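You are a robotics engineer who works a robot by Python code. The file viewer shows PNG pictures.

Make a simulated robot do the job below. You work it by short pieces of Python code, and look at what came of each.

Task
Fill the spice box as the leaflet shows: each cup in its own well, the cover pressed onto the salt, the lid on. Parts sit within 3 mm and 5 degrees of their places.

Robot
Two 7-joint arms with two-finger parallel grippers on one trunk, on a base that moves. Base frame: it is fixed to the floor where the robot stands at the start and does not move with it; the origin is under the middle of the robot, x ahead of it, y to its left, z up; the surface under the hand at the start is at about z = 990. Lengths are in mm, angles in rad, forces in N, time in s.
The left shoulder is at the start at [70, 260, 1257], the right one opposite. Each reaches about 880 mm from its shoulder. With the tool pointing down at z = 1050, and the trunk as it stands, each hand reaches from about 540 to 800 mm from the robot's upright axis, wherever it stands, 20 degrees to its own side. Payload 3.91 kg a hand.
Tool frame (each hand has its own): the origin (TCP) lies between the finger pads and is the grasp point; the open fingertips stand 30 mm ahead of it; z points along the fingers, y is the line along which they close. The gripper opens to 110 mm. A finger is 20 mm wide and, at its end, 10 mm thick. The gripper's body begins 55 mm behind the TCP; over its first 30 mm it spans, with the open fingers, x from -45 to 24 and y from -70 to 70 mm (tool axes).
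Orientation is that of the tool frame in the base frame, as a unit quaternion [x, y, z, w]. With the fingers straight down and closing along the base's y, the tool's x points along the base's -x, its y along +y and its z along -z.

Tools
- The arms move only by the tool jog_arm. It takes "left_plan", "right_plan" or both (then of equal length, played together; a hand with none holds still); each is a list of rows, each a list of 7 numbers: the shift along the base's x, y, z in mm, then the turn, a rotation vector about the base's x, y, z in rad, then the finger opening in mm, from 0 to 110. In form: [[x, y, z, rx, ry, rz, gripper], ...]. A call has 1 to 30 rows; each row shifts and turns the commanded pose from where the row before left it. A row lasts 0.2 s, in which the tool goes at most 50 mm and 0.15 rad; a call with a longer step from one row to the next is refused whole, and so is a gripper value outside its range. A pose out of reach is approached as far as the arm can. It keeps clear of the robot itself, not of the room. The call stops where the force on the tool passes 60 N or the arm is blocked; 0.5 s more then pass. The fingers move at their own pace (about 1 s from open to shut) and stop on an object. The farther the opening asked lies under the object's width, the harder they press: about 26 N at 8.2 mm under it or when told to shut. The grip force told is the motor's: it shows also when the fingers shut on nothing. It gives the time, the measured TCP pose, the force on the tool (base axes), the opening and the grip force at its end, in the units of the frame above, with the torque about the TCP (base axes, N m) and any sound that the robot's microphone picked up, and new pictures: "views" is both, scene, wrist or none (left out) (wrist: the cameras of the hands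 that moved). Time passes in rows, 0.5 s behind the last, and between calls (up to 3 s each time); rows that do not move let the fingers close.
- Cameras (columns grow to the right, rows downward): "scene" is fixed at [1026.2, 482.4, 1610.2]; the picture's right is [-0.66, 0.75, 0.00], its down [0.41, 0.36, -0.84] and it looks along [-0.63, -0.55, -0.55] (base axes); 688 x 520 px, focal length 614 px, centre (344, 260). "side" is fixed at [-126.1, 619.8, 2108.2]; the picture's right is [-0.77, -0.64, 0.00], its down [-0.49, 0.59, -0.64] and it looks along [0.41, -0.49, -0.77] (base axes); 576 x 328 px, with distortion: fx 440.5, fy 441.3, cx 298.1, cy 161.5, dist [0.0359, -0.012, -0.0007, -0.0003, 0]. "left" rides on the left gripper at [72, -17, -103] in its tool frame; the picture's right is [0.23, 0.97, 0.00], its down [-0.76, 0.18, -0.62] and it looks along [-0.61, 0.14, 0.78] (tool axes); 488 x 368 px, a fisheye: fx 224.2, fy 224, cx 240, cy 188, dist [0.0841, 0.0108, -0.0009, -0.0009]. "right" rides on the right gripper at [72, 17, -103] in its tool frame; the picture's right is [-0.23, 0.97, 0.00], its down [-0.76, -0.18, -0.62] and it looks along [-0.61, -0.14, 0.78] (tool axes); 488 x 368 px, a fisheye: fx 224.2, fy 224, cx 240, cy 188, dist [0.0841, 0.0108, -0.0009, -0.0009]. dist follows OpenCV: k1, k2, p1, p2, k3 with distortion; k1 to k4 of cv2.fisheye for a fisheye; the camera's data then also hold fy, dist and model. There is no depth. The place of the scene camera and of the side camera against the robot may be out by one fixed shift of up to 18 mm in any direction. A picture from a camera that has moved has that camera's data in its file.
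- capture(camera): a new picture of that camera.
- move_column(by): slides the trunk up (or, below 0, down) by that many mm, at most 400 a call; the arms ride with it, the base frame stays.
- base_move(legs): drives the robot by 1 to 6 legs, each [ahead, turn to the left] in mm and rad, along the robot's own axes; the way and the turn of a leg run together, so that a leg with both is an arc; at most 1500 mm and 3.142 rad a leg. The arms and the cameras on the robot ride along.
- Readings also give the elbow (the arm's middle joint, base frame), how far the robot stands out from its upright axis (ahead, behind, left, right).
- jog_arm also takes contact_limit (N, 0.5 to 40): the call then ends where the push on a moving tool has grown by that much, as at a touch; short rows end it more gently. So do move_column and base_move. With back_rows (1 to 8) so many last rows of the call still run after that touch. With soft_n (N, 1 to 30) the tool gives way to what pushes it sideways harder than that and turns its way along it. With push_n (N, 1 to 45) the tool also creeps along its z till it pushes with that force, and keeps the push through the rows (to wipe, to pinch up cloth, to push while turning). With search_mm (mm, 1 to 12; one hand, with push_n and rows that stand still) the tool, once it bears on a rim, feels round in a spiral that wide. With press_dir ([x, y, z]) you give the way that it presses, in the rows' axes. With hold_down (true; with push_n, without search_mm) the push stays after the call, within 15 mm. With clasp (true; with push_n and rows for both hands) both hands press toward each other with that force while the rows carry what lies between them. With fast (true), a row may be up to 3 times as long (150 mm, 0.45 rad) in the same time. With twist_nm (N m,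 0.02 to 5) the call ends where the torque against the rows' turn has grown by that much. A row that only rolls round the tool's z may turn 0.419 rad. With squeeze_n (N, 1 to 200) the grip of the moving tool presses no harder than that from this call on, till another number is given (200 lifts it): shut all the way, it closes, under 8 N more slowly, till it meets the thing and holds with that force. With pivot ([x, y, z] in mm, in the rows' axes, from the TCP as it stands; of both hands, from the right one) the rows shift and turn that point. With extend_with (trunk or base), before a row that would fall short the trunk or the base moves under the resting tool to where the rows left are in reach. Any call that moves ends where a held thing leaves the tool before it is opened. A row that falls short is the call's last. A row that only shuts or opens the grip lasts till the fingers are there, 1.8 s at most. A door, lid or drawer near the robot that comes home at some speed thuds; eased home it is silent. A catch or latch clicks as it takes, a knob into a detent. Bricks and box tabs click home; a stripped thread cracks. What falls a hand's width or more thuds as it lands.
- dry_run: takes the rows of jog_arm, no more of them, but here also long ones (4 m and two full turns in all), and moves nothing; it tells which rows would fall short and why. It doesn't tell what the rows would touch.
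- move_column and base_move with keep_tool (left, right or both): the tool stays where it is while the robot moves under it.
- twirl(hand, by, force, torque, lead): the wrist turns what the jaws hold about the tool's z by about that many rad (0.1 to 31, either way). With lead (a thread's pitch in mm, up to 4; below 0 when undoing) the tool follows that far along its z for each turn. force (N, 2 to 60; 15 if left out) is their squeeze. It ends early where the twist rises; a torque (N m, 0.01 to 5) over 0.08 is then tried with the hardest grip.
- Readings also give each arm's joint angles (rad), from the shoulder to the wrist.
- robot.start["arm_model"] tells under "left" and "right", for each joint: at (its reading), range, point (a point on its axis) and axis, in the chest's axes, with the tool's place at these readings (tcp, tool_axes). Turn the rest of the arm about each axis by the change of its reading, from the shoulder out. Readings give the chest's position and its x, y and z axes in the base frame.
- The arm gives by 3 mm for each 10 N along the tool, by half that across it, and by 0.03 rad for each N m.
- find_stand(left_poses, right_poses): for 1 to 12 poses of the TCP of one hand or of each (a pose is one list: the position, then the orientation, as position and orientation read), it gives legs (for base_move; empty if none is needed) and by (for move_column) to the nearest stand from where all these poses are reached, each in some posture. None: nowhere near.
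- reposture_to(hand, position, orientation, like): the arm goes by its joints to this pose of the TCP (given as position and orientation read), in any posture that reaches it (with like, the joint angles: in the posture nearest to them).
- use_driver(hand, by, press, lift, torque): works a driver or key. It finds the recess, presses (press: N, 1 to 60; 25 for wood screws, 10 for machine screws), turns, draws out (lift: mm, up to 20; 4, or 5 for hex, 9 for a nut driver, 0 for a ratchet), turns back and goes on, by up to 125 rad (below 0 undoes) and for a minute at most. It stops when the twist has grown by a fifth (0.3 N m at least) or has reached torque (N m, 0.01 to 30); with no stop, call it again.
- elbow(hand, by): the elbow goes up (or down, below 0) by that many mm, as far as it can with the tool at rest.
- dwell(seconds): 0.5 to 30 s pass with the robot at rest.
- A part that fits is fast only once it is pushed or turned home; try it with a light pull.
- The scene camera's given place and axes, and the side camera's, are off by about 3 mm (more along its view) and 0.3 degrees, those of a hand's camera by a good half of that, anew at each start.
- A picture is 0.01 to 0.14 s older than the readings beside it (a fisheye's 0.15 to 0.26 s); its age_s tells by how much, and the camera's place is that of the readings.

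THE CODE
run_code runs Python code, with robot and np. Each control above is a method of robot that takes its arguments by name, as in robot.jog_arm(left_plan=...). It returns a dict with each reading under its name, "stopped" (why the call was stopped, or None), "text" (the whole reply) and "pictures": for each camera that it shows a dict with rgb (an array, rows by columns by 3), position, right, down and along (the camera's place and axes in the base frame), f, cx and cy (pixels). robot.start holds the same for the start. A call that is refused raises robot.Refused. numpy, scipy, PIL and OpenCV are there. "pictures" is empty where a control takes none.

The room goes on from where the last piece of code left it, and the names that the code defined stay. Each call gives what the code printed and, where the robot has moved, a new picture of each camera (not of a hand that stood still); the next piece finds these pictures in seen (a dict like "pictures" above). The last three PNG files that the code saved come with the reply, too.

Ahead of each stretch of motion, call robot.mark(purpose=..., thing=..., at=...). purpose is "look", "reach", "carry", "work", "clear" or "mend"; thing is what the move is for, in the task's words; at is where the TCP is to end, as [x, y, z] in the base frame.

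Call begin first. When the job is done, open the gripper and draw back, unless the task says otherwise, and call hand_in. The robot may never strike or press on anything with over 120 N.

Request:
begin()

```text
The code runs in /workdir/runs/start0.
clock: 0.0
left_position: [599.9, 198.0, 1242.5]
left_orientation: [0.0, 1.0, 0.0, 0.0]
left_force: [0.0, -0.9, -0.1]
left_wrist_torque: [0.03, 0.03, 0.0]
left_gripper_width: 109.7
left_grip_force: 0.0
left_joint angles: [2.258, 0.175, -2.189, 1.157, -1.459, 0.799, 2.381]
left_elbow: [371.1, 301.2, 1478.9]
right_position: [358.4, -147.5, 1247.4]
right_orientation: [-0.001, 1.0, 0.001, 0.001]
right_force: [-0.2, 0.2, -0.4]
right_wrist_torque: [0.01, 0.04, 0.02]
right_gripper_width: 109.9
right_grip_force: 0.1
right_joint angles: [2.443, 0.445, -1.696, 2.239, -1.236, 0.768, -2.834]
right_elbow: [298.7, -396.2, 1526.1]
trunk travel left (down, up): [-767.0, 173.0]
robot x, y, heading: [2.4, -2.6, -0.001]
stands out: [655.0, 284.0, 384.0, 460.0]
chest position: [-0.4, -0.5, 1256.9]
chest axes: [[1.0, 0.0, -0.0002], [0.0, 1.0, 0.0], [0.0002, 0.0, 1.0]]
at 0 s; pictures: scene, right, left, side
```

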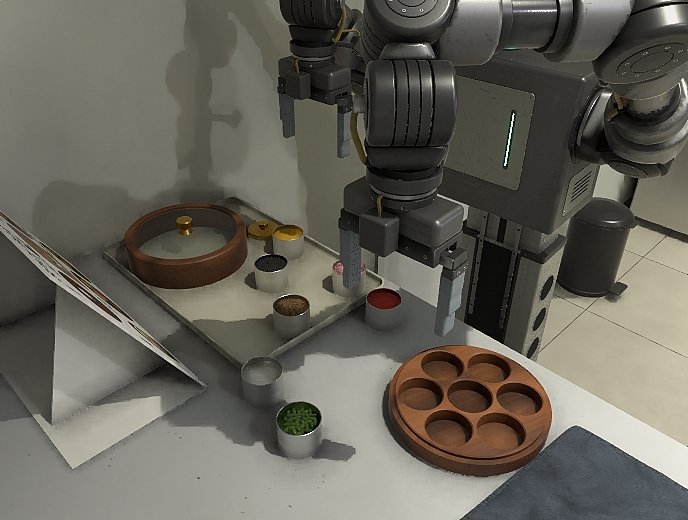

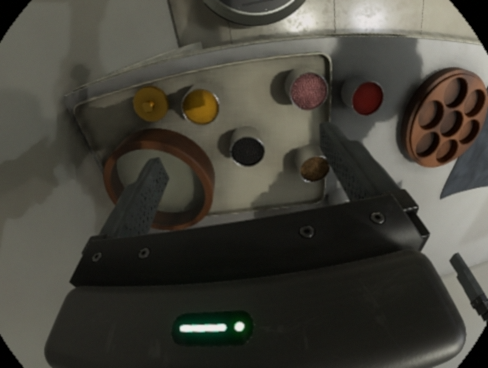

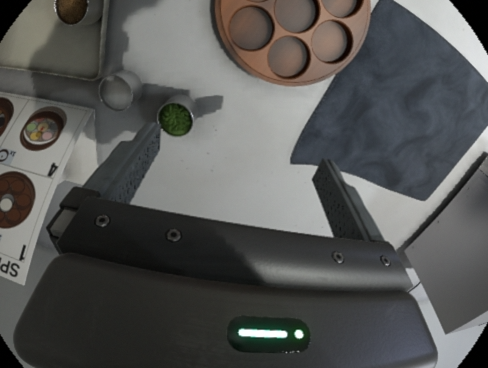

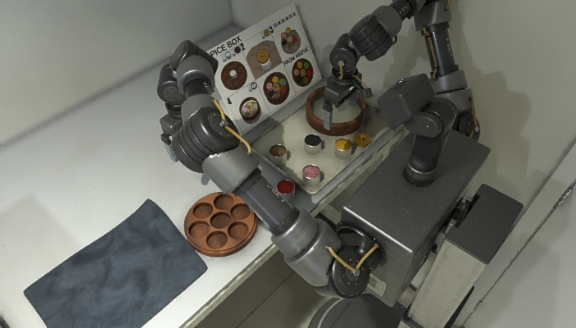

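```python
import cv2, numpy as np
from PIL import Image
P=robot.start['pictures']
for k,v in P.items():
    print(k,{a:b for a,b in v.items() if a!='rgb'}, v['rgb'].shape)
def crop(pic,box,s,name):
    im=pic['rgb'] if isinstance(pic,dict) else pic
    x0,y0,x1,y1=box
    c=cv2.resize(im[y0:y1,x0:x1],None,fx=s,fy=s,interpolation=cv2.INTER_CUBIC)
    Image.fromarray(c).save(name)
crop(P['side'],(190,0,330,140),7,'a.png')
crop(P['scene'],(90,180,430,480),3,'b.png')
print(robot.start.keys())
print(robot.start['arm_model'])
```

```text
scene {'position': array([1026.2,  482.4, 1610.2]), 'right': array([-0.6568,  0.754 ,  0.    ]), 'down': array([ 0.4147,  0.3612, -0.8352]), 'along': array([-0.6298, -0.5486, -0.5499]), 'f': 614.0, 'cx': 344.0, 'cy': 260.0, 'age_s': 0.038} (520, 688, 3)
right {'position': array([ 286.1, -129.2, 1351.3]), 'right': array([0.2292, 0.9734, 0.0023]), 'down': array([ 0.76  , -0.1804,  0.6244]), 'along': array([ 0.6082, -0.1414, -0.781 ]), 'f': 224.2, 'cx': 240.0, 'cy': 188.0, 'fy': 224.0, 'dist': array([ 0.0841,  0.0108, -0.0009, -0.0009]), 'model': 'fisheye', 'age_s': 0.197} (368, 488, 3)
left {'position': array([ 529.1,  182.6, 1346.5]), 'right': array([-0.2244,  0.9745, -0.0012]), 'down': array([0.7614, 0.1761, 0.624 ]), 'along': array([ 0.6083,  0.1392, -0.7815]), 'f': 224.2, 'cx': 240.0, 'cy': 188.0, 'fy': 224.0, 'dist': array([ 0.0841,  0.0108, -0.0009, -0.0009]), 'model': 'fisheye', 'age_s': 0.196} (368, 488, 3)
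side {'position': array([-126.1,  619.8, 2108.2]), 'right': array([-0.7679, -0.6406,  0.    ]), 'down': array([-0.4921,  0.5899, -0.6402]), 'along': array([ 0.4101, -0.4916, -0.7682]), 'f': 440.5, 'cx': 298.1, 'cy': 161.5, 'fy': 441.3, 'dist': array([ 0.0359, -0.012 , -0.0007, -0.0003,  0.    ]), 'model': 'radial', 'age_s': 0.039} (328, 576, 3)
dict_keys(['stopped', 'text', 'clock', 'left_position', 'left_orientation', 'left_force', 'left_wrist_torque', 'left_gripper_width', 'left_grip_force', 'left_joint angles', 'left_elbow', 'right_position', 'right_orientation', 'right_force', 'right_wrist_torque', 'right_gripper_width', 'right_grip_force', 'right_joint angles', 'right_elbow', 'trunk travel left (down, up)', 'robot x, y, heading', 'stands out', 'chest position', 'chest axes', 'pictures', 'arm_model'])
{'left': {'at': [2.25846, 0.17383, -2.18952, 1.15663, -1.45997, 0.79919, 2.38028], 'range': [[-1.15192, 2.96706], [-0.40143, 2.56563], [-2.56563, 2.56563], [0.03491, 2.51327], [-1.46608, 1.46608], [-2.00713, 2.00713], [-3.00197, 3.00197]], 'point': [[69.8, 187.8, 0.1], [69.8, 260.2, 0.1], [156.2, 279.8, 71.1], [372.5, 300.7, 225.6], [560.6, 161.3, 230.0], [600.8, 199.6, 175.9], [600.9, 199.6, 120.9]], 'axis': [[0.0, -1.0, 0.0], [-0.6349, 0.0, 0.7726], [-0.761, -0.1729, -0.6253], [0.4397, 0.5712, -0.6931], [-0.5047, -0.4812, -0.7168], [-0.6897, 0.7241, -0.0005], [-0.0003, 0.0004, 1.0]], 'slides': [False, False, False, False, False, False, False], 'tcp': [600.9, 199.6, -14.1], 'tool_axes': [[-1.0, 0.0002, -0.0003], [0.0002, 1.0, -0.0004], [0.0003, -0.0004, -1.0]]}, 'right': {'at': [2.44381, 0.44558, -1.69646, 2.23926, -1.23639, 0.7676, -2.83372], 'range': [[-1.15192, 2.96706], [-0.40143, 2.56563], [-2.56563, 2.56563], [0.03491, 2.51327], [-1.46608, 1.46608], [-2.00713, 2.00713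], [-3.00197, 3.00197]], 'point': [[69.8, -187.8, 0.1], [69.8, -260.1, 0.1], [135.6, -309.0, 78.6], [300.6, -395.4, 269.4], [306.0, -163.7, 236.5], [357.4, -147.3, 180.9], [357.5, -147.2, 125.9]], 'axis': [[0.0, -1.0, 0.0], [0.7663, 0.0, -0.6424], [0.5797, -0.4309, 0.6915], [-0.7256, 0.1131, 0.6787], [0.6847, 0.2168, 0.6959], [-0.3028, 0.953, 0.0011], [0.0016, 0.0017, -1.0]], 'slides': [False, False, False, False, False, False, False], 'tcp': [357.7, -147.0, -9.1], 'tool_axes': [[-1.0, 0.0002, -0.0016], [0.0002, 1.0, 0.0017], [0.0016, 0.0017, -1.0]]}}
at 0 s; pictures: a.png, b.png
```

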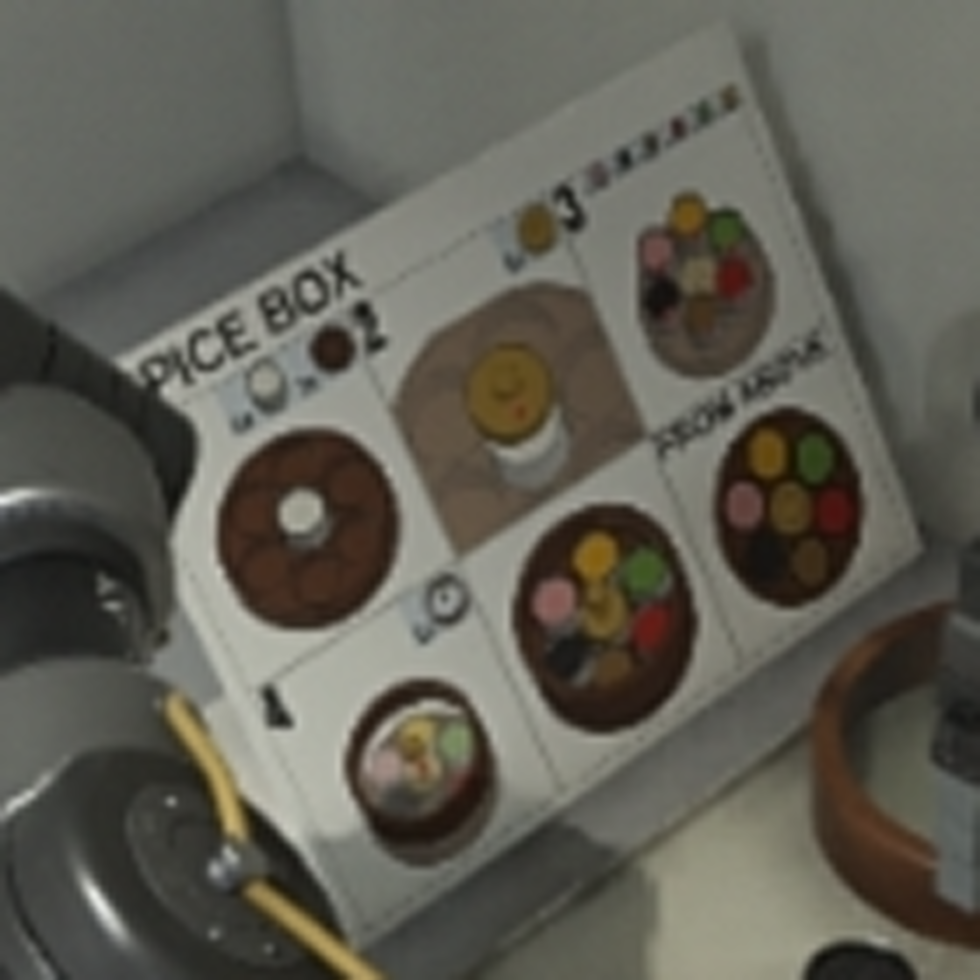

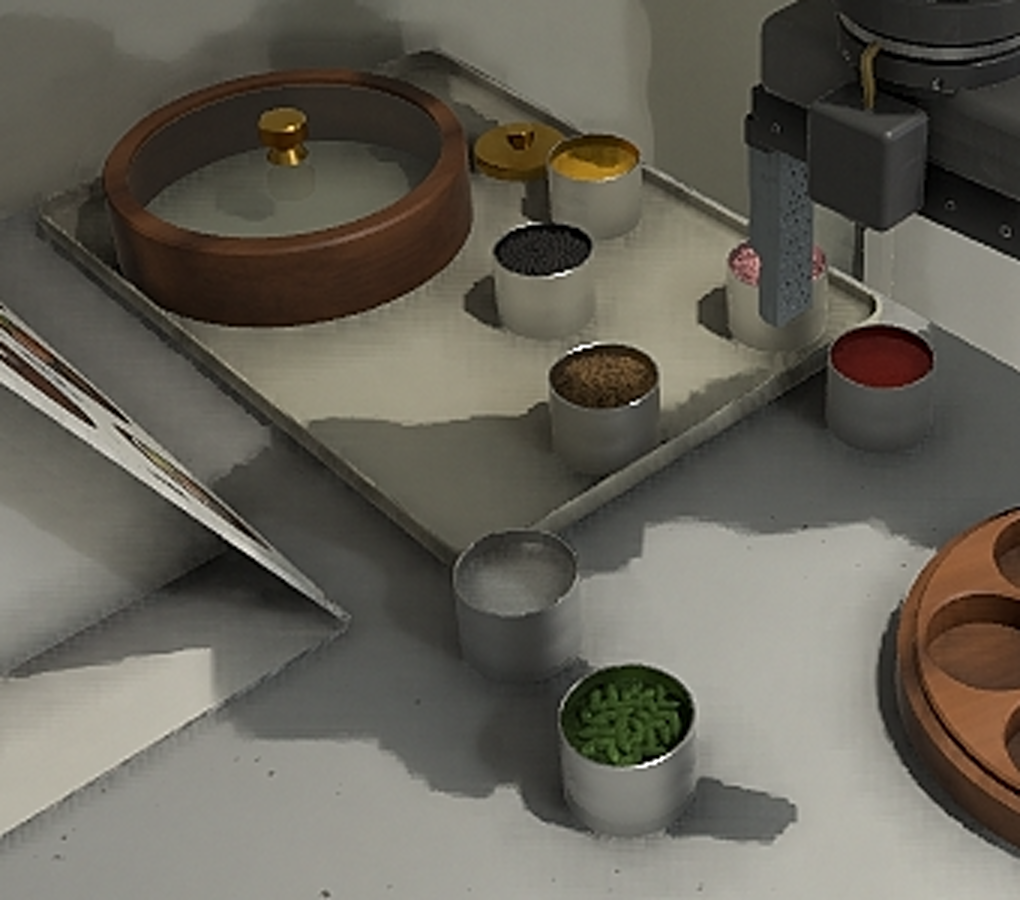

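```python
def avg(cam,n=8):
    ps=[robot.capture(camera=cam) for _ in range(n)]
    ps=[p['pictures'][cam] for p in ps]
    d=dict(ps[-1]); d['rgb']=np.mean([p['rgb'].astype(float) for p in ps],0).round().astype(np.uint8)
    d['f32']=np.mean([p['rgb'].astype(np.float32) for p in ps],0)
    return d
A={c:avg(c) for c in ['side','scene','left','right']}
src=np.float32([[190+115/7,360/7],[190+725/7,20/7],[190+922/7,550/7],[190+355/7,945/7]])
W,H=1200,850
M=cv2.getPerspectiveTransform(src,np.float32([[0,0],[W,0],[W,H],[0,H]]))
r=cv2.warpPerspective(A['side']['f32'],M,(W,H),flags=cv2.INTER_LANCZOS4)
r=np.clip(r*1.8,0,255).astype(np.uint8)
Image.fromarray(r).save('a.png')
crop(A['scene'],(375,330,570,490),5,'b.png')
crop(A['left'],(0,0,488,300),2.4,'c.png')
```

```text
at 0 s; pictures: a.png, b.png, c.png
```

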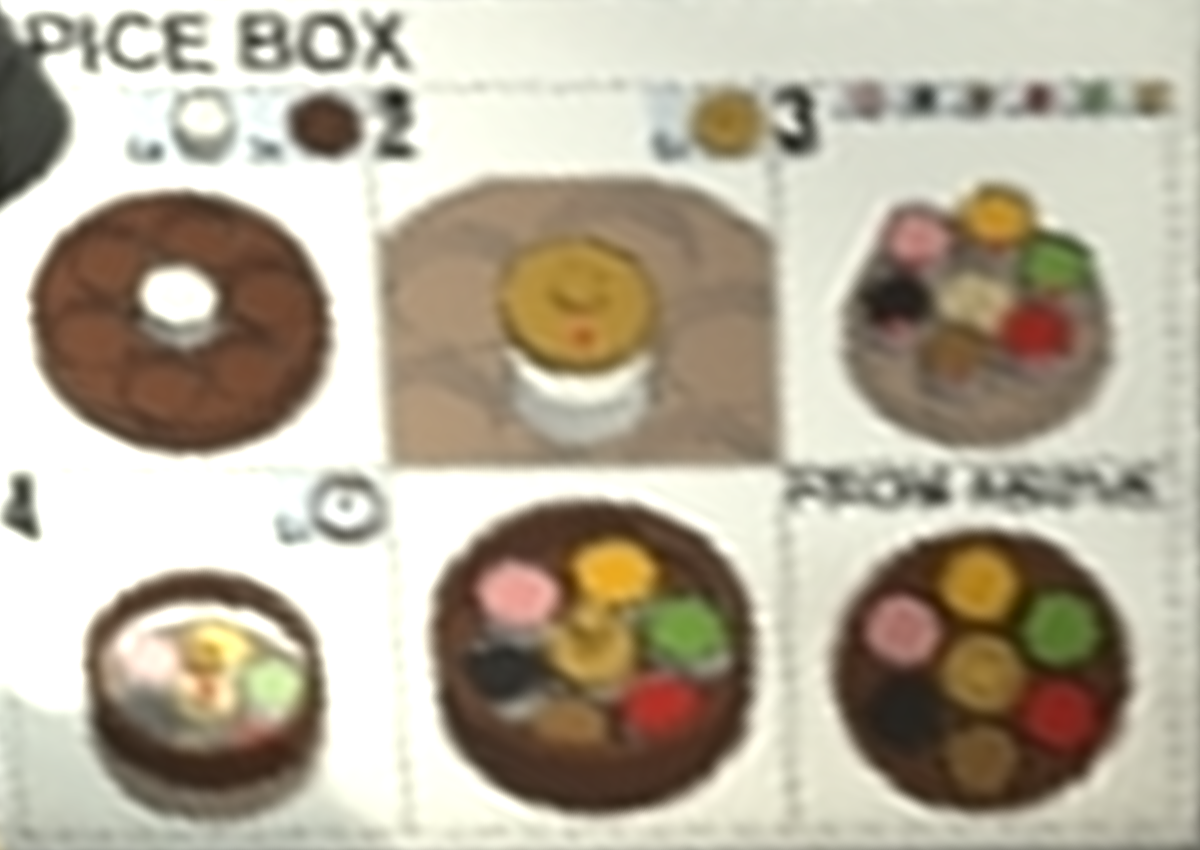

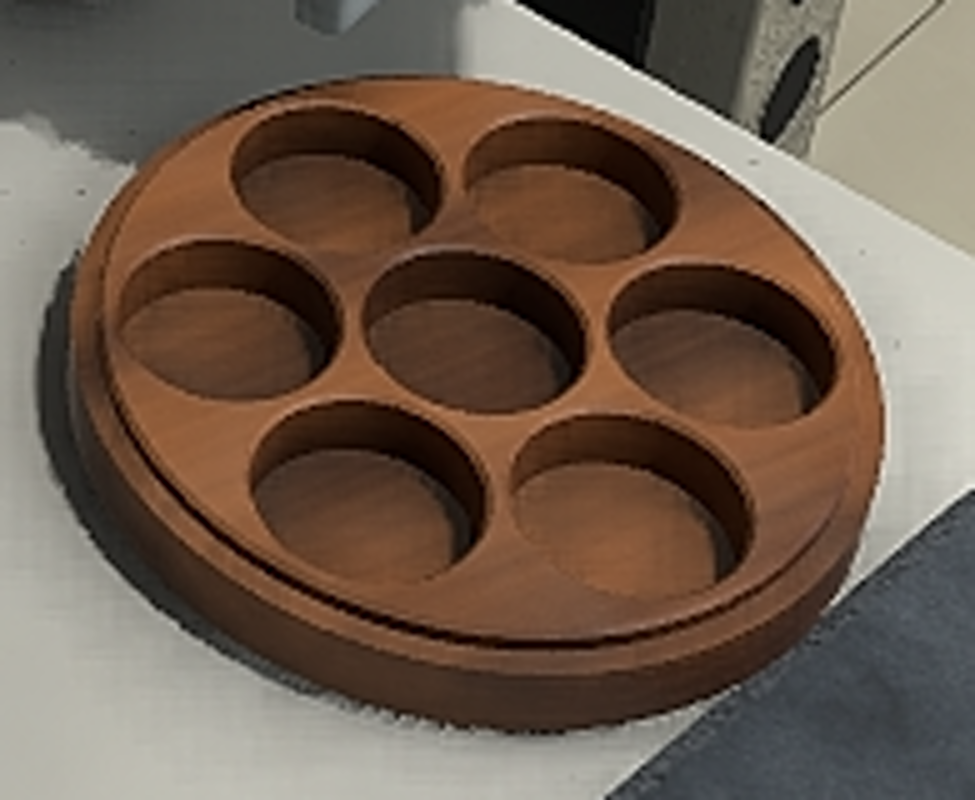

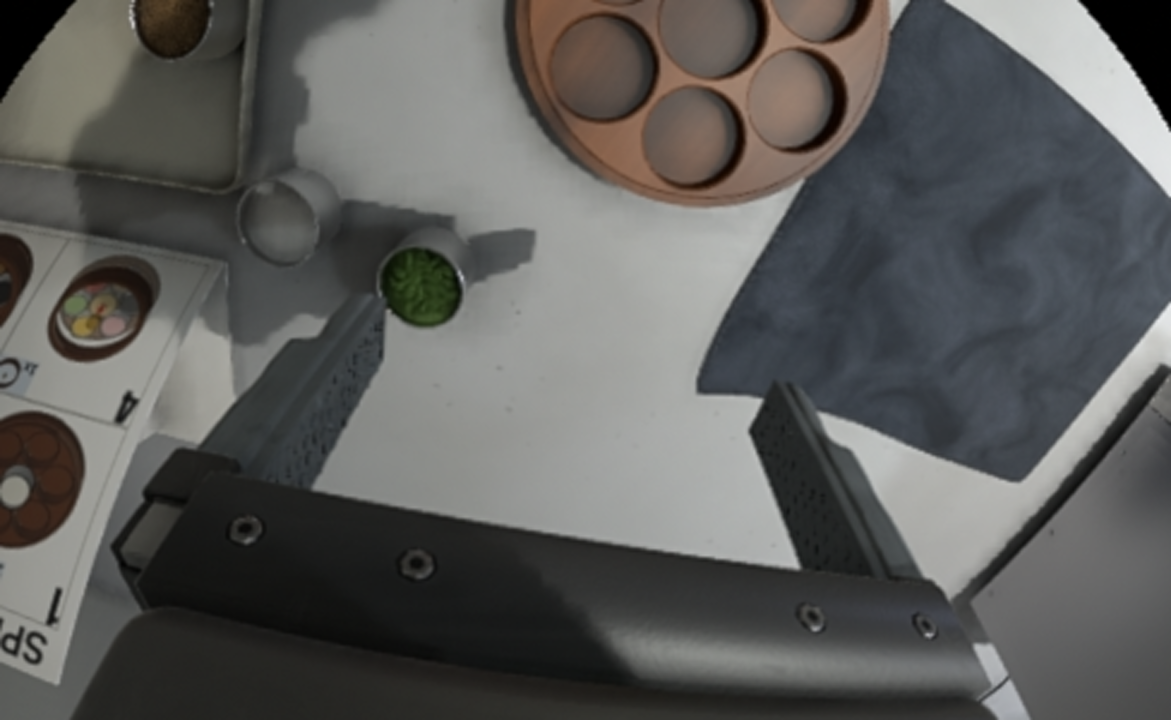

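```python
from scipy.spatial.transform import Rotation as Rot
from scipy.optimize import least_squares
from scipy.ndimage import map_coordinates, gaussian_filter
def camR(p):
    R=np.array([p['right'],p['down'],p['along']],float)
    u,_,vt=np.linalg.svd(R); return u@vt
def proj(p,X):
    X=np.asarray(X,float); sh=X.shape[:-1]
    c=(X.reshape(-1,3)-p['position'])@camR(p).T
    fx=p['f'];fy=p.get('fy',fx); m=p.get('model')
    if m=='fisheye':
        k=p['dist']; r=np.hypot(c[:,0],c[:,1])+1e-12; th=np.arctan2(r,c[:,2])
        td=th*(1+k[0]*th**2+k[1]*th**4+k[2]*th**6+k[3]*th**8)
        x=c[:,0]/r*td;y=c[:,1]/r*td
    else:
        x=c[:,0]/c[:,2];y=c[:,1]/c[:,2]
        if m is not None:
            k1,k2,p1,p2,k3=p['dist'];r2=x*x+y*y;g=1+k1*r2+k2*r2**2+k3*r2**3
            x,y=x*g+2*p1*x*y+p2*(r2+2*x*x),y*g+p1*(r2+2*y*y)+2*p2*x*y
    return np.stack([fx*x+p['cx'],fy*y+p['cy']],-1).reshape(sh+(2,))
def ray(p,uv):
    uv=np.asarray(uv,float).reshape(-1,2)
    fx=p['f'];fy=p.get('fy',fx); m=p.get('model')
    x=(uv[:,0]-p['cx'])/fx;y=(uv[:,1]-p['cy'])/fy
    if m=='fisheye':
        k=p['dist'];td=np.hypot(x,y)+1e-12;th=td.copy()
        for _ in range(20):
            f=th*(1+k[0]*th**2+k[1]*th**4+k[2]*th**6+k[3]*th**8)-td
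            th-=f/(1+3*k[0]*th**2+5*k[1]*th**4+7*k[2]*th**6+9*k[3]*th**8)
        d=np.stack([x/td*np.sin(th),y/td*np.sin(th),np.cos(th)],-1)
    else:
        if m is not None:
            q=cv2.undistortPoints(np.stack([x,y],-1)[:,None,:],np.eye(3),np.array(p['dist']))[:,0]
            x,y=q[:,0],q[:,1]
        d=np.stack([x,y,np.ones_like(x)],-1); d/=np.linalg.norm(d,axis=1,keepdims=True)
    return d@camR(p)
def onz(p,uv,z):
    d=ray(p,uv);t=(z-p['position'][2])/d[:,2]
    return np.squeeze(p['position']+d*t[:,None])
def tri(obs):
    Am=np.zeros((3,3));b=np.zeros(3)
    for p,uv in obs:
        d=ray(p,uv)[0];Mx=np.eye(3)-np.outer(d,d);Am+=Mx;b+=Mx@p['position']
    X=np.linalg.solve(Am,b)
    return X,[np.round(proj(p,X)-uv,1) for p,uv in obs]
def topmap(p,z,xr,yr,s=2,grid=50):
    xs=np.arange(xr[1],xr[0],-1/s);ys=np.arange(yr[1],yr[0],-1/s)
    G=np.stack(list(np.meshgrid(xs,ys,indexing='ij'))+[np.full((len(xs),len(ys)),z)],-1)
    uv=proj(p,G).astype(np.float32)
    im=cv2.remap(p['rgb'],uv[...,0],uv[...,1],cv2.INTER_CUBIC)
    im=np.ascontiguousarray(im)
    if grid:
        for x in range(int(np.ceil(xr[0]/grid))*grid,int(xr[1]),grid):
            r=int((xr[1]-x)*s);cv2.line(im,(0,r),(im.shape[1],r),(0,200,255),1);cv2.putText(im,str(x),(2,r-2),0,0.45,(255,255,0),1)
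        for y in range(int(np.ceil(yr[0]/grid))*grid,int(yr[1]),grid):
            c=int((yr[1]-y)*s);cv2.line(im,(c,0),(c,im.shape[0]),(0,200,255),1);cv2.putText(im,str(y),(c+2,12),0,0.45,(255,255,0),1)
    return im
np.set_printoptions(precision=2,suppress=True,linewidth=150)
for n,obs in dict(green=[('scene',(299,418)),('left',(175.5,119))],salt=[('scene',(261.5,370.5)),('left',(116,93))],
  brown=[('scene',(291,304.8)),('right',(314,168.5)),('side',(278,150))],red=[('scene',(383.5,298.3)),('right',(368,98)),('side',(286,186))],
  black=[('scene',(270.7,262.8)),('right',(247,151)),('side',(313,141))],yellow=[('scene',(288,232)),('right',(200.5,106)),('side',(343,144))],
  box=[('scene',(469.7,395.8)),('left',(295,11)),('side',(220,221)),('right',(451,123))],
  knob=[('scene',(184,220))]).items():
    if len(obs)>1: print(n,tri([(A[c],np.array(u)) for c,u in obs]))
Image.fromarray(topmap(A['scene'],1010,(200,850),(-450,450),1.3)).save('a.png')
Image.fromarray(topmap(A['side'],1010,(200,850),(-450,450),1.3)).save('b.png')
crop(A['right'],(60,30,488,250),2.8,'c.png')
```

```text
green (array([ 669.  ,  108.46, 1037.  ]), [array([6. , 3.1]), array([-5.2,  1.8])])
salt (array([ 643.07,   12.17, 1034.5 ]), [array([5., 4.]), array([-5.5,  1.7])])
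brown (array([ 520.59,  -56.96, 1043.03]), [array([3.5, 1.1]), array([-1.9,  3.5]), array([0.5, 0.4])])
red (array([ 409.82,   33.77, 1040.35]), [array([ 3.6, -0.5]), array([-2.8,  3. ]), array([0.1, 0.2])])
black (array([ 461.84, -162.28, 1041.93]), [array([3.9, 1.9]), array([-2.3,  3.2]), array([ 0.2, -0.3])])
yellow (array([ 374.81, -210.08, 1045.18]), [array([3.4, 1. ]), array([-2.3,  4.8]), array([0.4, 0.4])])
box (array([ 484.98,  238.42, 1021.64]), [array([6.2, 1.9]), array([-3.8, -2. ]), array([ 0.1, -0.5]), array([-0.6,  1.8])])
at 0 s; pictures: a.png, b.png, c.png
```

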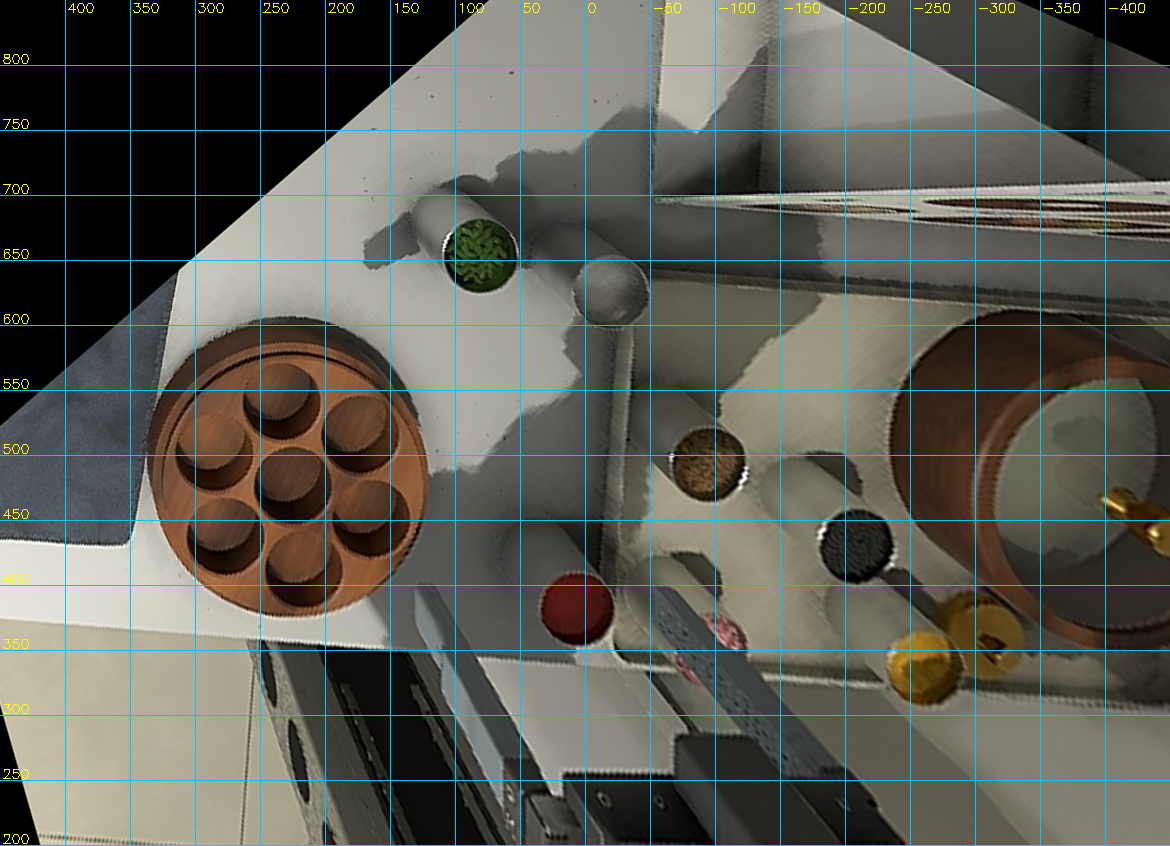

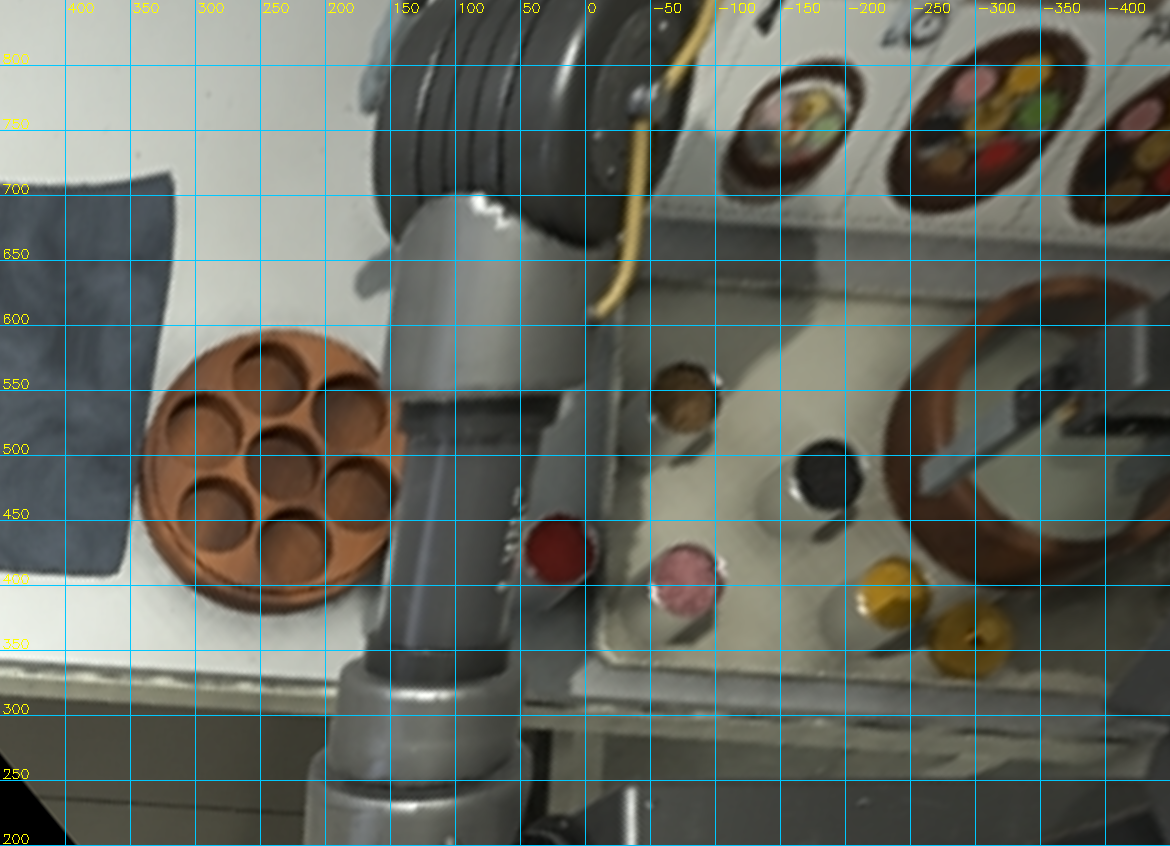

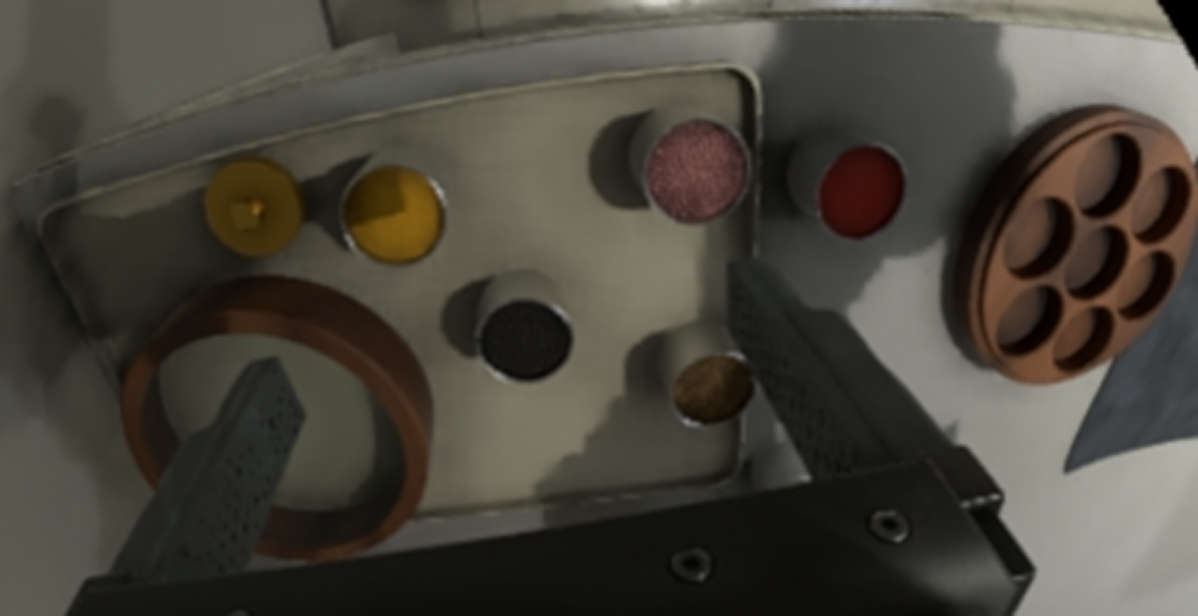

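```python
S=dict(robot.start)
def pose(h,s=None):
    s=s or S
    return np.array(s[h+'_position'],float),Rot.from_quat(s[h+'_orientation']).as_matrix()
def view(pic,box,s,name,polys=(),pts=(),gain=1.0,gamma=1.0,ticks=True):
    x0,y0,x1,y1=[int(v) for v in box]
    im=pic.get('f32',pic['rgb']).astype(np.float32)
    x0=max(x0,0);y0=max(y0,0)
    c=cv2.resize(im[y0:y1,x0:x1],None,fx=s,fy=s,interpolation=cv2.INTER_CUBIC)
    c=np.ascontiguousarray((np.clip(c*gain/255,0,1)**gamma*255).astype(np.uint8))
    T=lambda uv:((np.asarray(uv)-[x0,y0]+0.5)*s-0.5)
    for pl in polys:
        cv2.polylines(c,[np.round(T(pl)*16).astype(np.int32)],False,(0,255,0),1,cv2.LINE_AA,4)
    for q in pts:
        cv2.circle(c,tuple(int(v) for v in np.round(T(q)*16)),24,(255,0,255),-1,cv2.LINE_AA,4)
    if ticks:
        st=10 if s>=4 else 20
        for u in range((x0//st+1)*st,x1,st):
            a=int(T([u,0])[0]);cv2.line(c,(a,0),(a,6),(255,255,0),1);cv2.putText(c,str(u),(a-10,17),0,0.35,(255,255,0),1)
        for v in range((y0//st+1)*st,y1,st):
            a=int(T([0,v])[1]);cv2.line(c,(0,a),(6,a),(255,255,0),1);cv2.putText(c,str(v),(8,a+4),0,0.35,(255,255,0),1)
    if name: Image.fromarray(c).save(name)
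    return c
def fingers(h,s=None):
    s=s or S
    p,R=pose(h,s);w=s[h+'_gripper_width']/2;out=[]
    for g in (1,-1):
        out.append(np.array([[10,g*w,30],[-10,g*w,30],[-10,g*(w+10),30],[10,g*(w+10),30],[10,g*w,30]])@R.T+p)
        for x in (10,-10):
            out.append(np.array([[x,g*w,z] for z in np.linspace(30,-50,9)])@R.T+p)
    return out
view(A['scene'],(325,200,485,350),6,'a.png',[proj(A['scene'],f) for f in fingers('left')],gamma=0.7)
view(A['scene'],(265,50,375,170),7,'b.png',[proj(A['scene'],f) for f in fingers('right')],gamma=0.6)
a=view(A['left'],(60,100,420,260),3.5,None,[proj(A['left'],f) for f in fingers('left')],gamma=0.6)
b=view(A['right'],(60,100,420,260),3.5,None,[proj(A['right'],f) for f in fingers('right')],gamma=0.6)
Image.fromarray(np.vstack([a,b])).save('c.png')
```

```text
at 0 s; pictures: a.png, b.png, c.png
```

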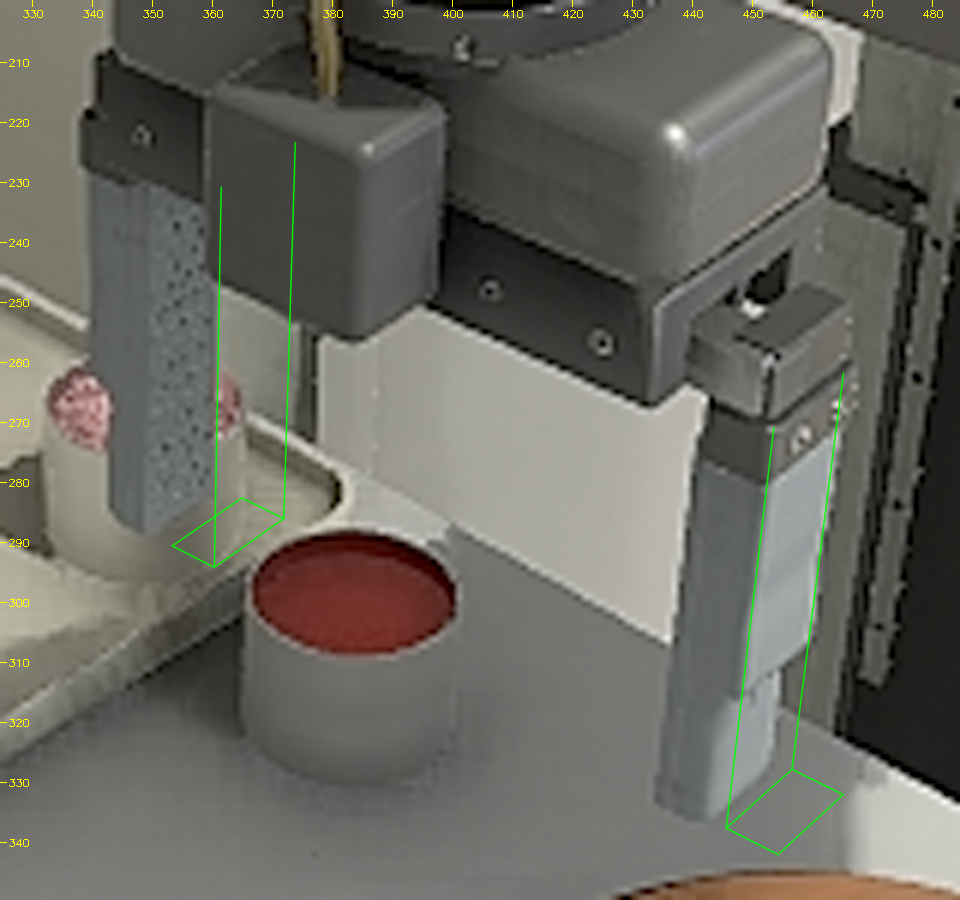

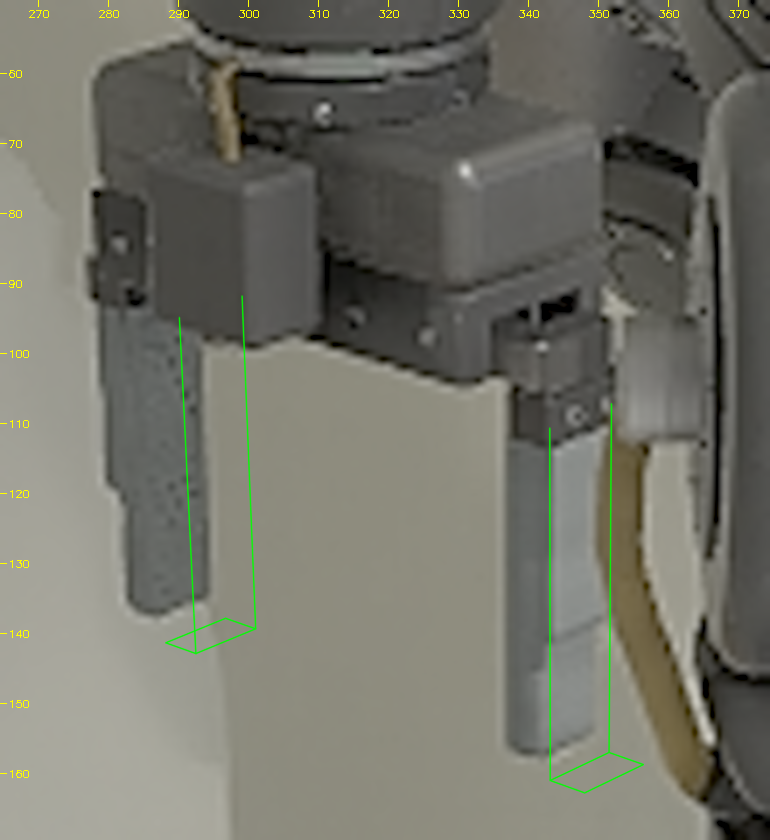

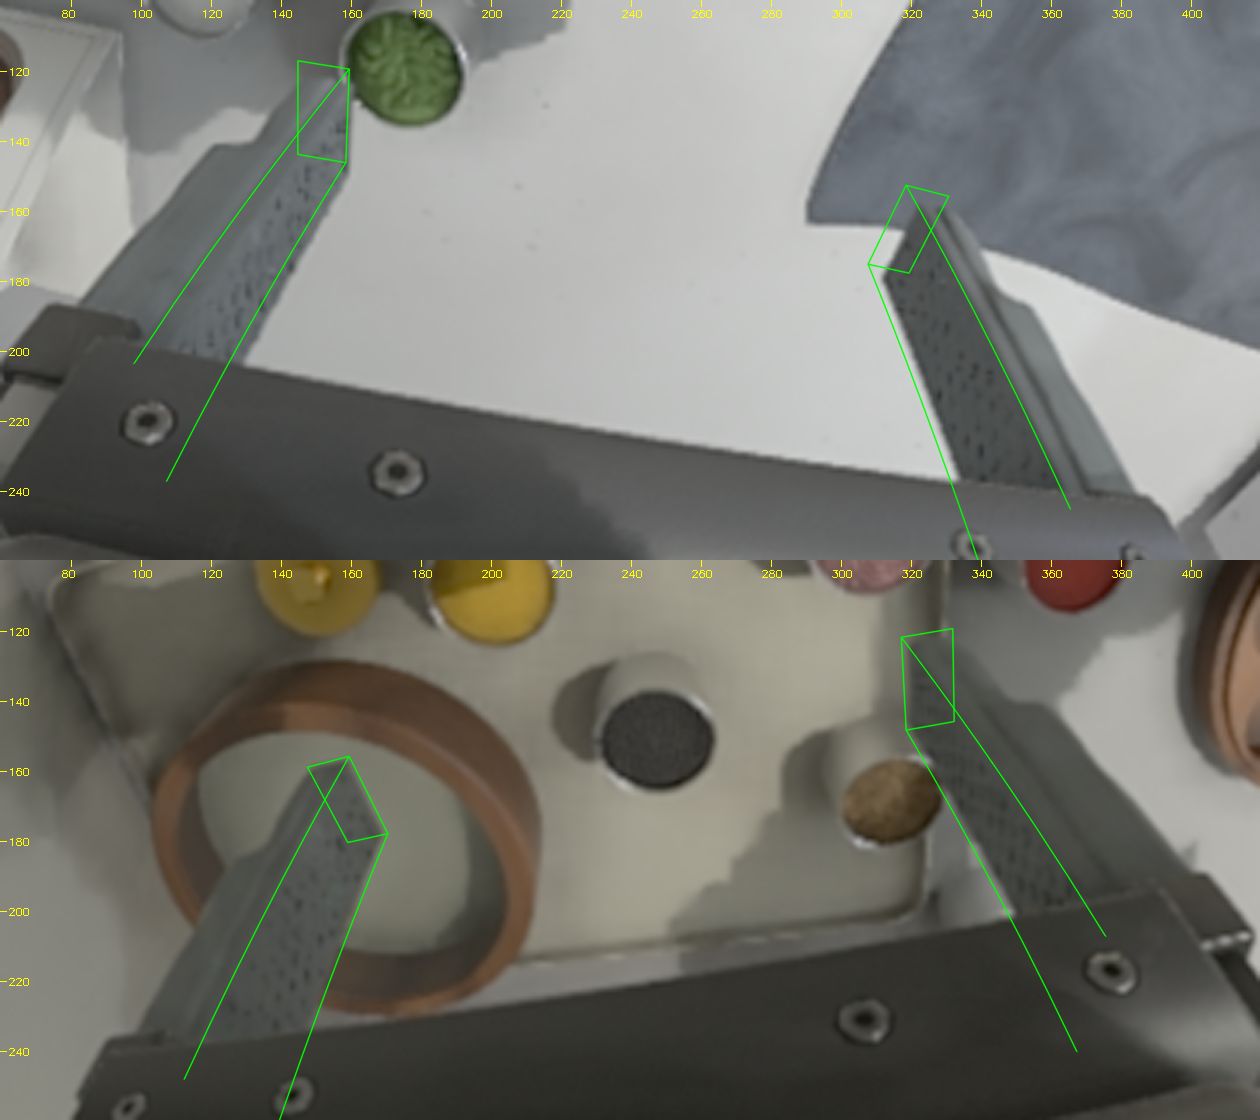

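```python
CORR={c:np.zeros(6) for c in ['scene','side','left','right']}
for c in A: A[c]['cam']=c
def cc(p,corr=None):
    k=(corr or CORR)[p['cam']];R=camR(p);q=dict(p)
    q['position']=p['position']+k[:3]@R
    R2=Rot.from_rotvec(k[3:]/1000).as_matrix().T@R
    q['right'],q['down'],q['along']=R2
    return q
def tp(h,v,s=None):
    p,R=pose(h,s);return R@np.array(v,float)+p
FIX=[ (A['scene'],tp('left',[-10,-55,30]),(349,288.7),1),(A['scene'],tp('left',[-10,-65,30]),(342.3,285.5),1),
 (A['scene'],tp('left',[-10,55,30]),(433.5,333),1),(A['scene'],tp('left',[-10,65,30]),(442.3,337.3),1),(A['scene'],tp('left',[10,65,30]),(453.3,327),1),
 (A['scene'],tp('right',[-10,-65,30]),(282.5,136.3),1),(A['scene'],tp('right',[10,-55,30]),(294.5,135),1),
 (A['scene'],tp('right',[-10,55,30]),(336.7,156.7),1),(A['scene'],tp('right',[10,65,30]),(349.5,154.3),1),
 (A['left'],tp('left',[-9.5,55,29.5]),(312,179),1.5),(A['left'],tp('left',[9.5,55,29.5]),(322.3,158),1.5),
 (A['left'],tp('left',[-9.5,-55,29.5]),(159.5,147.5),1.5),(A['left'],tp('left',[9.5,-55,29.5]),(160,123),2),
 (A['right'],tp('right',[-9.5,-55,29.5]),(169,177.5),1.5),(A['right'],tp('right',[9.5,-55,29.5]),(158.5,157),1.5),
 (A['right'],tp('right',[-9.5,55,29.5]),(320,147),1.5),(A['right'],tp('right',[9.5,55,29.5]),(319,122.5),1.5)]
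PT=dict(green=[('scene',(299,418)),('left',(175.3,119))],salt=[('scene',(261.5,370.5)),('left',(115.8,92.5))],
  brown=[('scene',(291,304.8)),('right',(314.3,168.7)),('side',(278,150))],red=[('scene',(383.5,298.3)),('right',(367.3,98)),('side',(286,186))],
  black=[('scene',(270.7,262.8)),('right',(247,151)),('side',(313,141))],yellow=[('scene',(288,232)),('right',(200.3,106.3)),('side',(343,144))],
  pink=[('scene',(348.7,267.3)),('right',(308.5,90.7)),('side',(311,171))],
  box=[('scene',(469.7,395.8)),('left',(295.5,11)),('side',(220,221)),('right',(450.5,123))])
SIG={'scene':np.array([12,12,12,5.5,5.5,5.5]),'side':np.array([12,12,12,5.5,5.5,5.5]),'left':np.array([1.5,1.5,2,3,3,3]),'right':np.array([1.5,1.5,2,3,3,3])}
cams=list(CORR)
def res(x):
    co={c:x[6*i:6*i+6] for i,c in enumerate(cams)};r=[co[c]/SIG[c] for c in cams]
    for p,X,uv,s in FIX: r.append((proj(cc(p,co),X)-uv)/s)
    for j,(n,o) in enumerate(PT.items()):
        for c,uv in o: r.append((proj(cc(A[c],co),x[24+3*j:27+3*j])-uv)/0.6)
    return np.concatenate(r)
x0=np.concatenate([np.zeros(24)]+[tri([(A[c],np.array(u)) for c,u in o])[0] for o in PT.values()])
so=least_squares(res,x0)
for i,c in enumerate(cams): CORR[c]=so.x[6*i:6*i+6];print(c,CORR[c],CORR[c][:3]@camR(A[c]))
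POS={n:so.x[24+3*j:27+3*j] for j,n in enumerate(PT)}
for n in POS: print(n,POS[n])
print(so.fun)
def circ(c,r,a0=0,a1=360,n=73):
    a=np.radians(np.linspace(a0,a1,n));return np.stack([c[0]+r*np.cos(a),c[1]+r*np.sin(a),np.full(n,c[2])],-1)
sc=cc(A['scene'])
zb=POS['box'][2]
for uv in [(338,180),(572,190),(722,346),(632,508),(369,494),(231,321),(476,331)]:
    X=onz(sc,(375+uv[0]/5-.5,330+uv[1]/5-.5),zb);d=X-POS['box'];print(X,np.hypot(*d[:2]),np.degrees(np.arctan2(d[1],d[0])))
view(A['scene'],(230,210,420,470),4.4,'a.png',[proj(sc,circ(POS[n]-[0,0,h],26.5)) for n in POS if n!='box' for h in (0,44)],gamma=0.7)
```

```text
scene [12.46  3.35  0.86 -3.56 -1.28 -4.49] [-7.34 10.14 -3.27]
side [-1.74  5.36  2.66 -1.78  1.01  4.44] [-0.21  2.97 -5.47]
left [-1.6  -1.75 -0.25  2.52 -2.52 -2.32] [-1.12 -1.9  -0.89]
right [-0.37 -0.08  1.27 -0.03  1.67 -0.33] [ 0.63 -0.52 -1.04]
green [ 664.99  111.64 1032.29]
salt [ 638.49   15.46 1030.77]
brown [ 518.11  -51.48 1037.94]
red [ 408.12   39.83 1033.9 ]
black [ 459.61 -157.79 1037.08]
yellow [ 371.94 -206.51 1038.39]
pink [ 383.05  -52.57 1037.04]
box [ 483.05  242.04 1017.66]
[ 1.04  0.28  0.07 -0.65 -0.23 -0.82 -0.15  0.45  0.22 -0.32  0.18  0.81 -1.06 -1.16 -0.13  0.84 -0.84 -0.77 -0.24 -0.05  0.64 -0.01  0.56 -0.11
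  0.31  0.1   0.1  -0.29  0.11 -0.49 -0.18 -0.38  0.02  0.06 -0.66  0.35  0.26 -0.28 -0.43 -0.24  0.18 -0.05 -0.87 -0.68 -0.73 -0.84  0.88  0.69
  0.94  0.11  0.27  0.04  0.19 -0.43 -0.39  0.44 -0.53 -0.19  0.24  0.12 -0.31  0.1   0.63  0.51 -0.86  0.25 -0.45 -0.24  0.23 -0.07 -0.01  0.73
 -0.28 -0.46 -0.17 -0.08 -0.84  0.85  0.31  0.29 -0.11 -0.28 -0.23 -1.19  0.08  0.03  0.14  0.3   0.65  0.24  0.07 -0.18 -0.07  0.38  0.23  0.73
 -0.47  0.77  0.41 -0.6   0.2  -1.25  0.53 -0.22]
[ 458.29  183.17 1017.66] 63.868535784364106 -112.8133151538887
[ 418.99  233.64 1017.66] 64.61237560598273 -172.53240507358888
[ 444.27  292.46 1017.66] 63.60972595711747 127.56345697029147
[ 507.49  301.68 1017.66] 64.44762146179552 67.7191312718744
[ 546.38  250.95 1017.66] 63.95456696772784 8.005417866146045
[ 521.32  191.82 1017.66] 63.13344150928172 -52.692665429136035
[ 481.95  241.79 1017.66] 1.1272470670106525 -167.23489722695402
at 0 s; pictures: a.png
```

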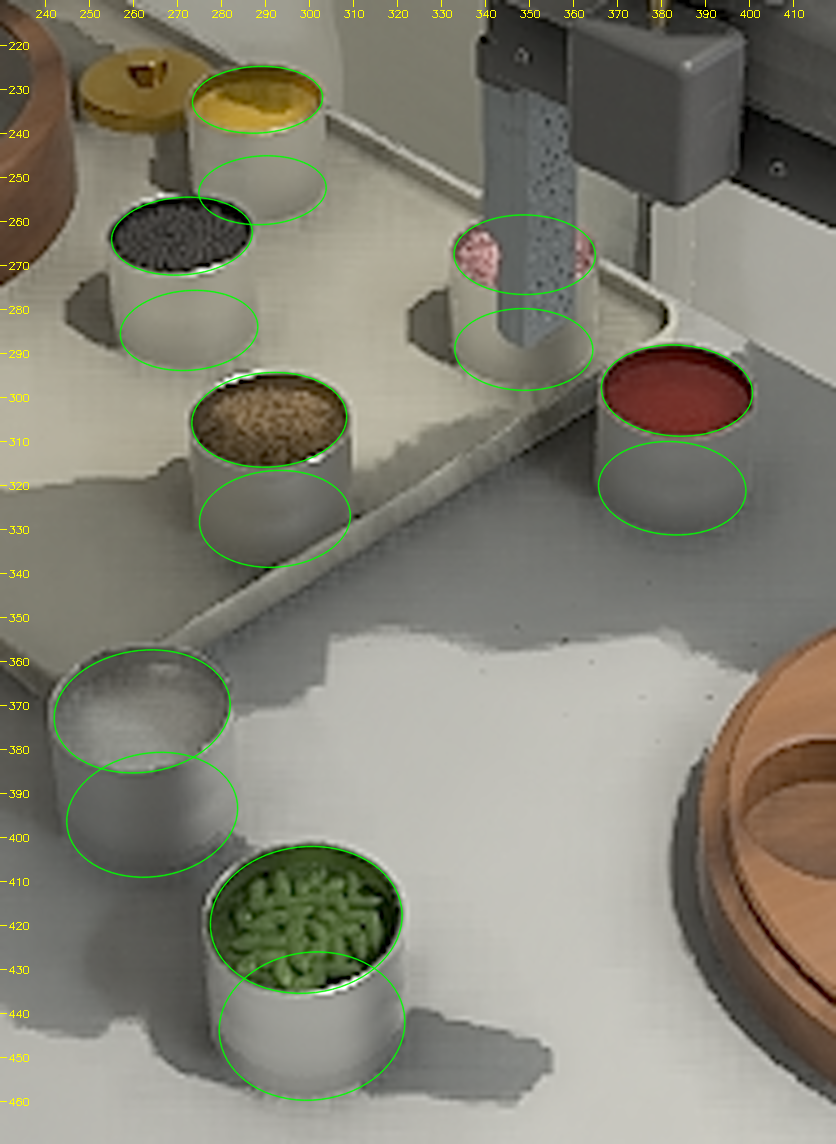

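```python
def edges(p,c,r,a0=0,a1=360,n=48,w=2.5,thr=3,fn=None,sign=0,corr=True):
    q=cc(p) if corr else p
    im=p.get('f32',p['rgb']).astype(np.float32)
    X=circ(c,r,a0,a1,n);uv=proj(q,X)
    t=proj(q,circ(c,r,a0+1,a1+1,n))-proj(q,circ(c,r,a0-1,a1-1,n));t/=np.linalg.norm(t,axis=1,keepdims=True)
    nn=np.stack([t[:,1],-t[:,0]],-1);o=proj(q,circ(c,r+1,a0,a1,n))-uv;nn*=np.sign((nn*o).sum(1))[:,None]
    if fn is not None: im=fn(im)[...,None]
    ss=np.arange(-w-1,w+1.01,0.2);out=[]
    for u,nv,tv in zip(uv,nn,t):
        if not(3<u[0]<im.shape[1]-4 and 3<u[1]<im.shape[0]-4): continue
        pr=0
        for k in(-1,0,1):
            pp=u+ss[:,None]*nv+k*tv
            pr=pr+np.stack([map_coordinates(im[...,ch],[pp[:,1],pp[:,0]],order=1,mode='nearest') for ch in range(im.shape[2])],-1)/3
        g=gaussian_filter(pr,(2.5,0),order=(1,0))*5
        g=np.linalg.norm(g,axis=1) if sign==0 else sign*g.mean(1)
        i=np.argmax(g[5:-5])+5
        if g[i]<thr or i==5 or i==len(g)-6: continue
        d=0.5*(g[i-1]-g[i+1])/(g[i-1]-2*g[i]+g[i+1]-1e-9)
        out.append(u+(ss[i]+0.2*d)*nv)
    return np.array(out).reshape(-1,2)
def cres(q,E,c,r):
    X=onz(q,E,c[2]).reshape(-1,3);a=np.arctan2(X[:,1]-c[1],X[:,0]-c[0])
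    f=lambda a:proj(q,np.stack([c[0]+r*np.cos(a),c[1]+r*np.sin(a),np.full(len(a),c[2])],-1))
    u=f(a);t=f(a+0.01)-f(a-0.01);t/=np.linalg.norm(t,axis=1,keepdims=True)
    d=E-u;return d[:,0]*t[:,1]-d[:,1]*t[:,0]
BOX=np.array([482.6,242.1,1017.66,64,7.5,28.7])
def well(i,B=None):
    B=BOX if B is None else B
    if i==6: return B[:3].copy()
    a=np.radians(B[4]+60*i);return B[:3]+B[3]*np.array([np.cos(a),np.sin(a),0])
E=[edges(A['scene'],well(i),BOX[5],w=1.5) for i in range(7)]
so=least_squares(lambda x:np.concatenate([cres(sc,E[i],well(i,np.r_[x[:2],BOX[2],x[2:]]),x[4]) for i in range(7)]),np.delete(BOX,2),loss='soft_l1',f_scale=0.3)
print(so.x,so.fun.std());BOX=np.r_[so.x[:2],BOX[2],so.x[2:]]
c=BOX[:3]
view(A['scene'],(375,330,570,490),6,'a.png',[proj(sc,circ(well(i)-[0,0,18],BOX[5])) for i in range(0,7,2)]+[proj(sc,circ(c,98,-90,30)),proj(sc,circ(c-[0,0,6],105,-90,30)),proj(sc,circ(c-[0,0,28],105,-90,30))],np.vstack(E),gamma=0.7)
rc=cc(A['right']);sd=cc(A['side'])
print('cover',tri([(sc,np.array((263,229))),(rc,np.array((150.5,103.8))),(sd,np.array((361,139.5)))]))
print('lid',tri([(sc,np.array((185,231))),(rc,np.array((157,183)))]))
view(A['scene'],(110,190,310,300),6,'b.png',gamma=0.7)
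view(A['side'],(260,70,390,200),7,'c.png',gamma=0.7)
```

```text
[482.39 241.42  63.73   7.57  29.06] 0.2767019403585597
cover (array([ 355.42, -292.74, 1001.93]), [array([0.6, 0.7]), array([0.5, 0.4]), array([ 0.5, -0.5])])
lid (array([ 491.73, -339.21, 1035.56]), [array([3.5, 2.8]), array([-2.5,  3.4])])
at 0 s; pictures: a.png, b.png, c.png
```

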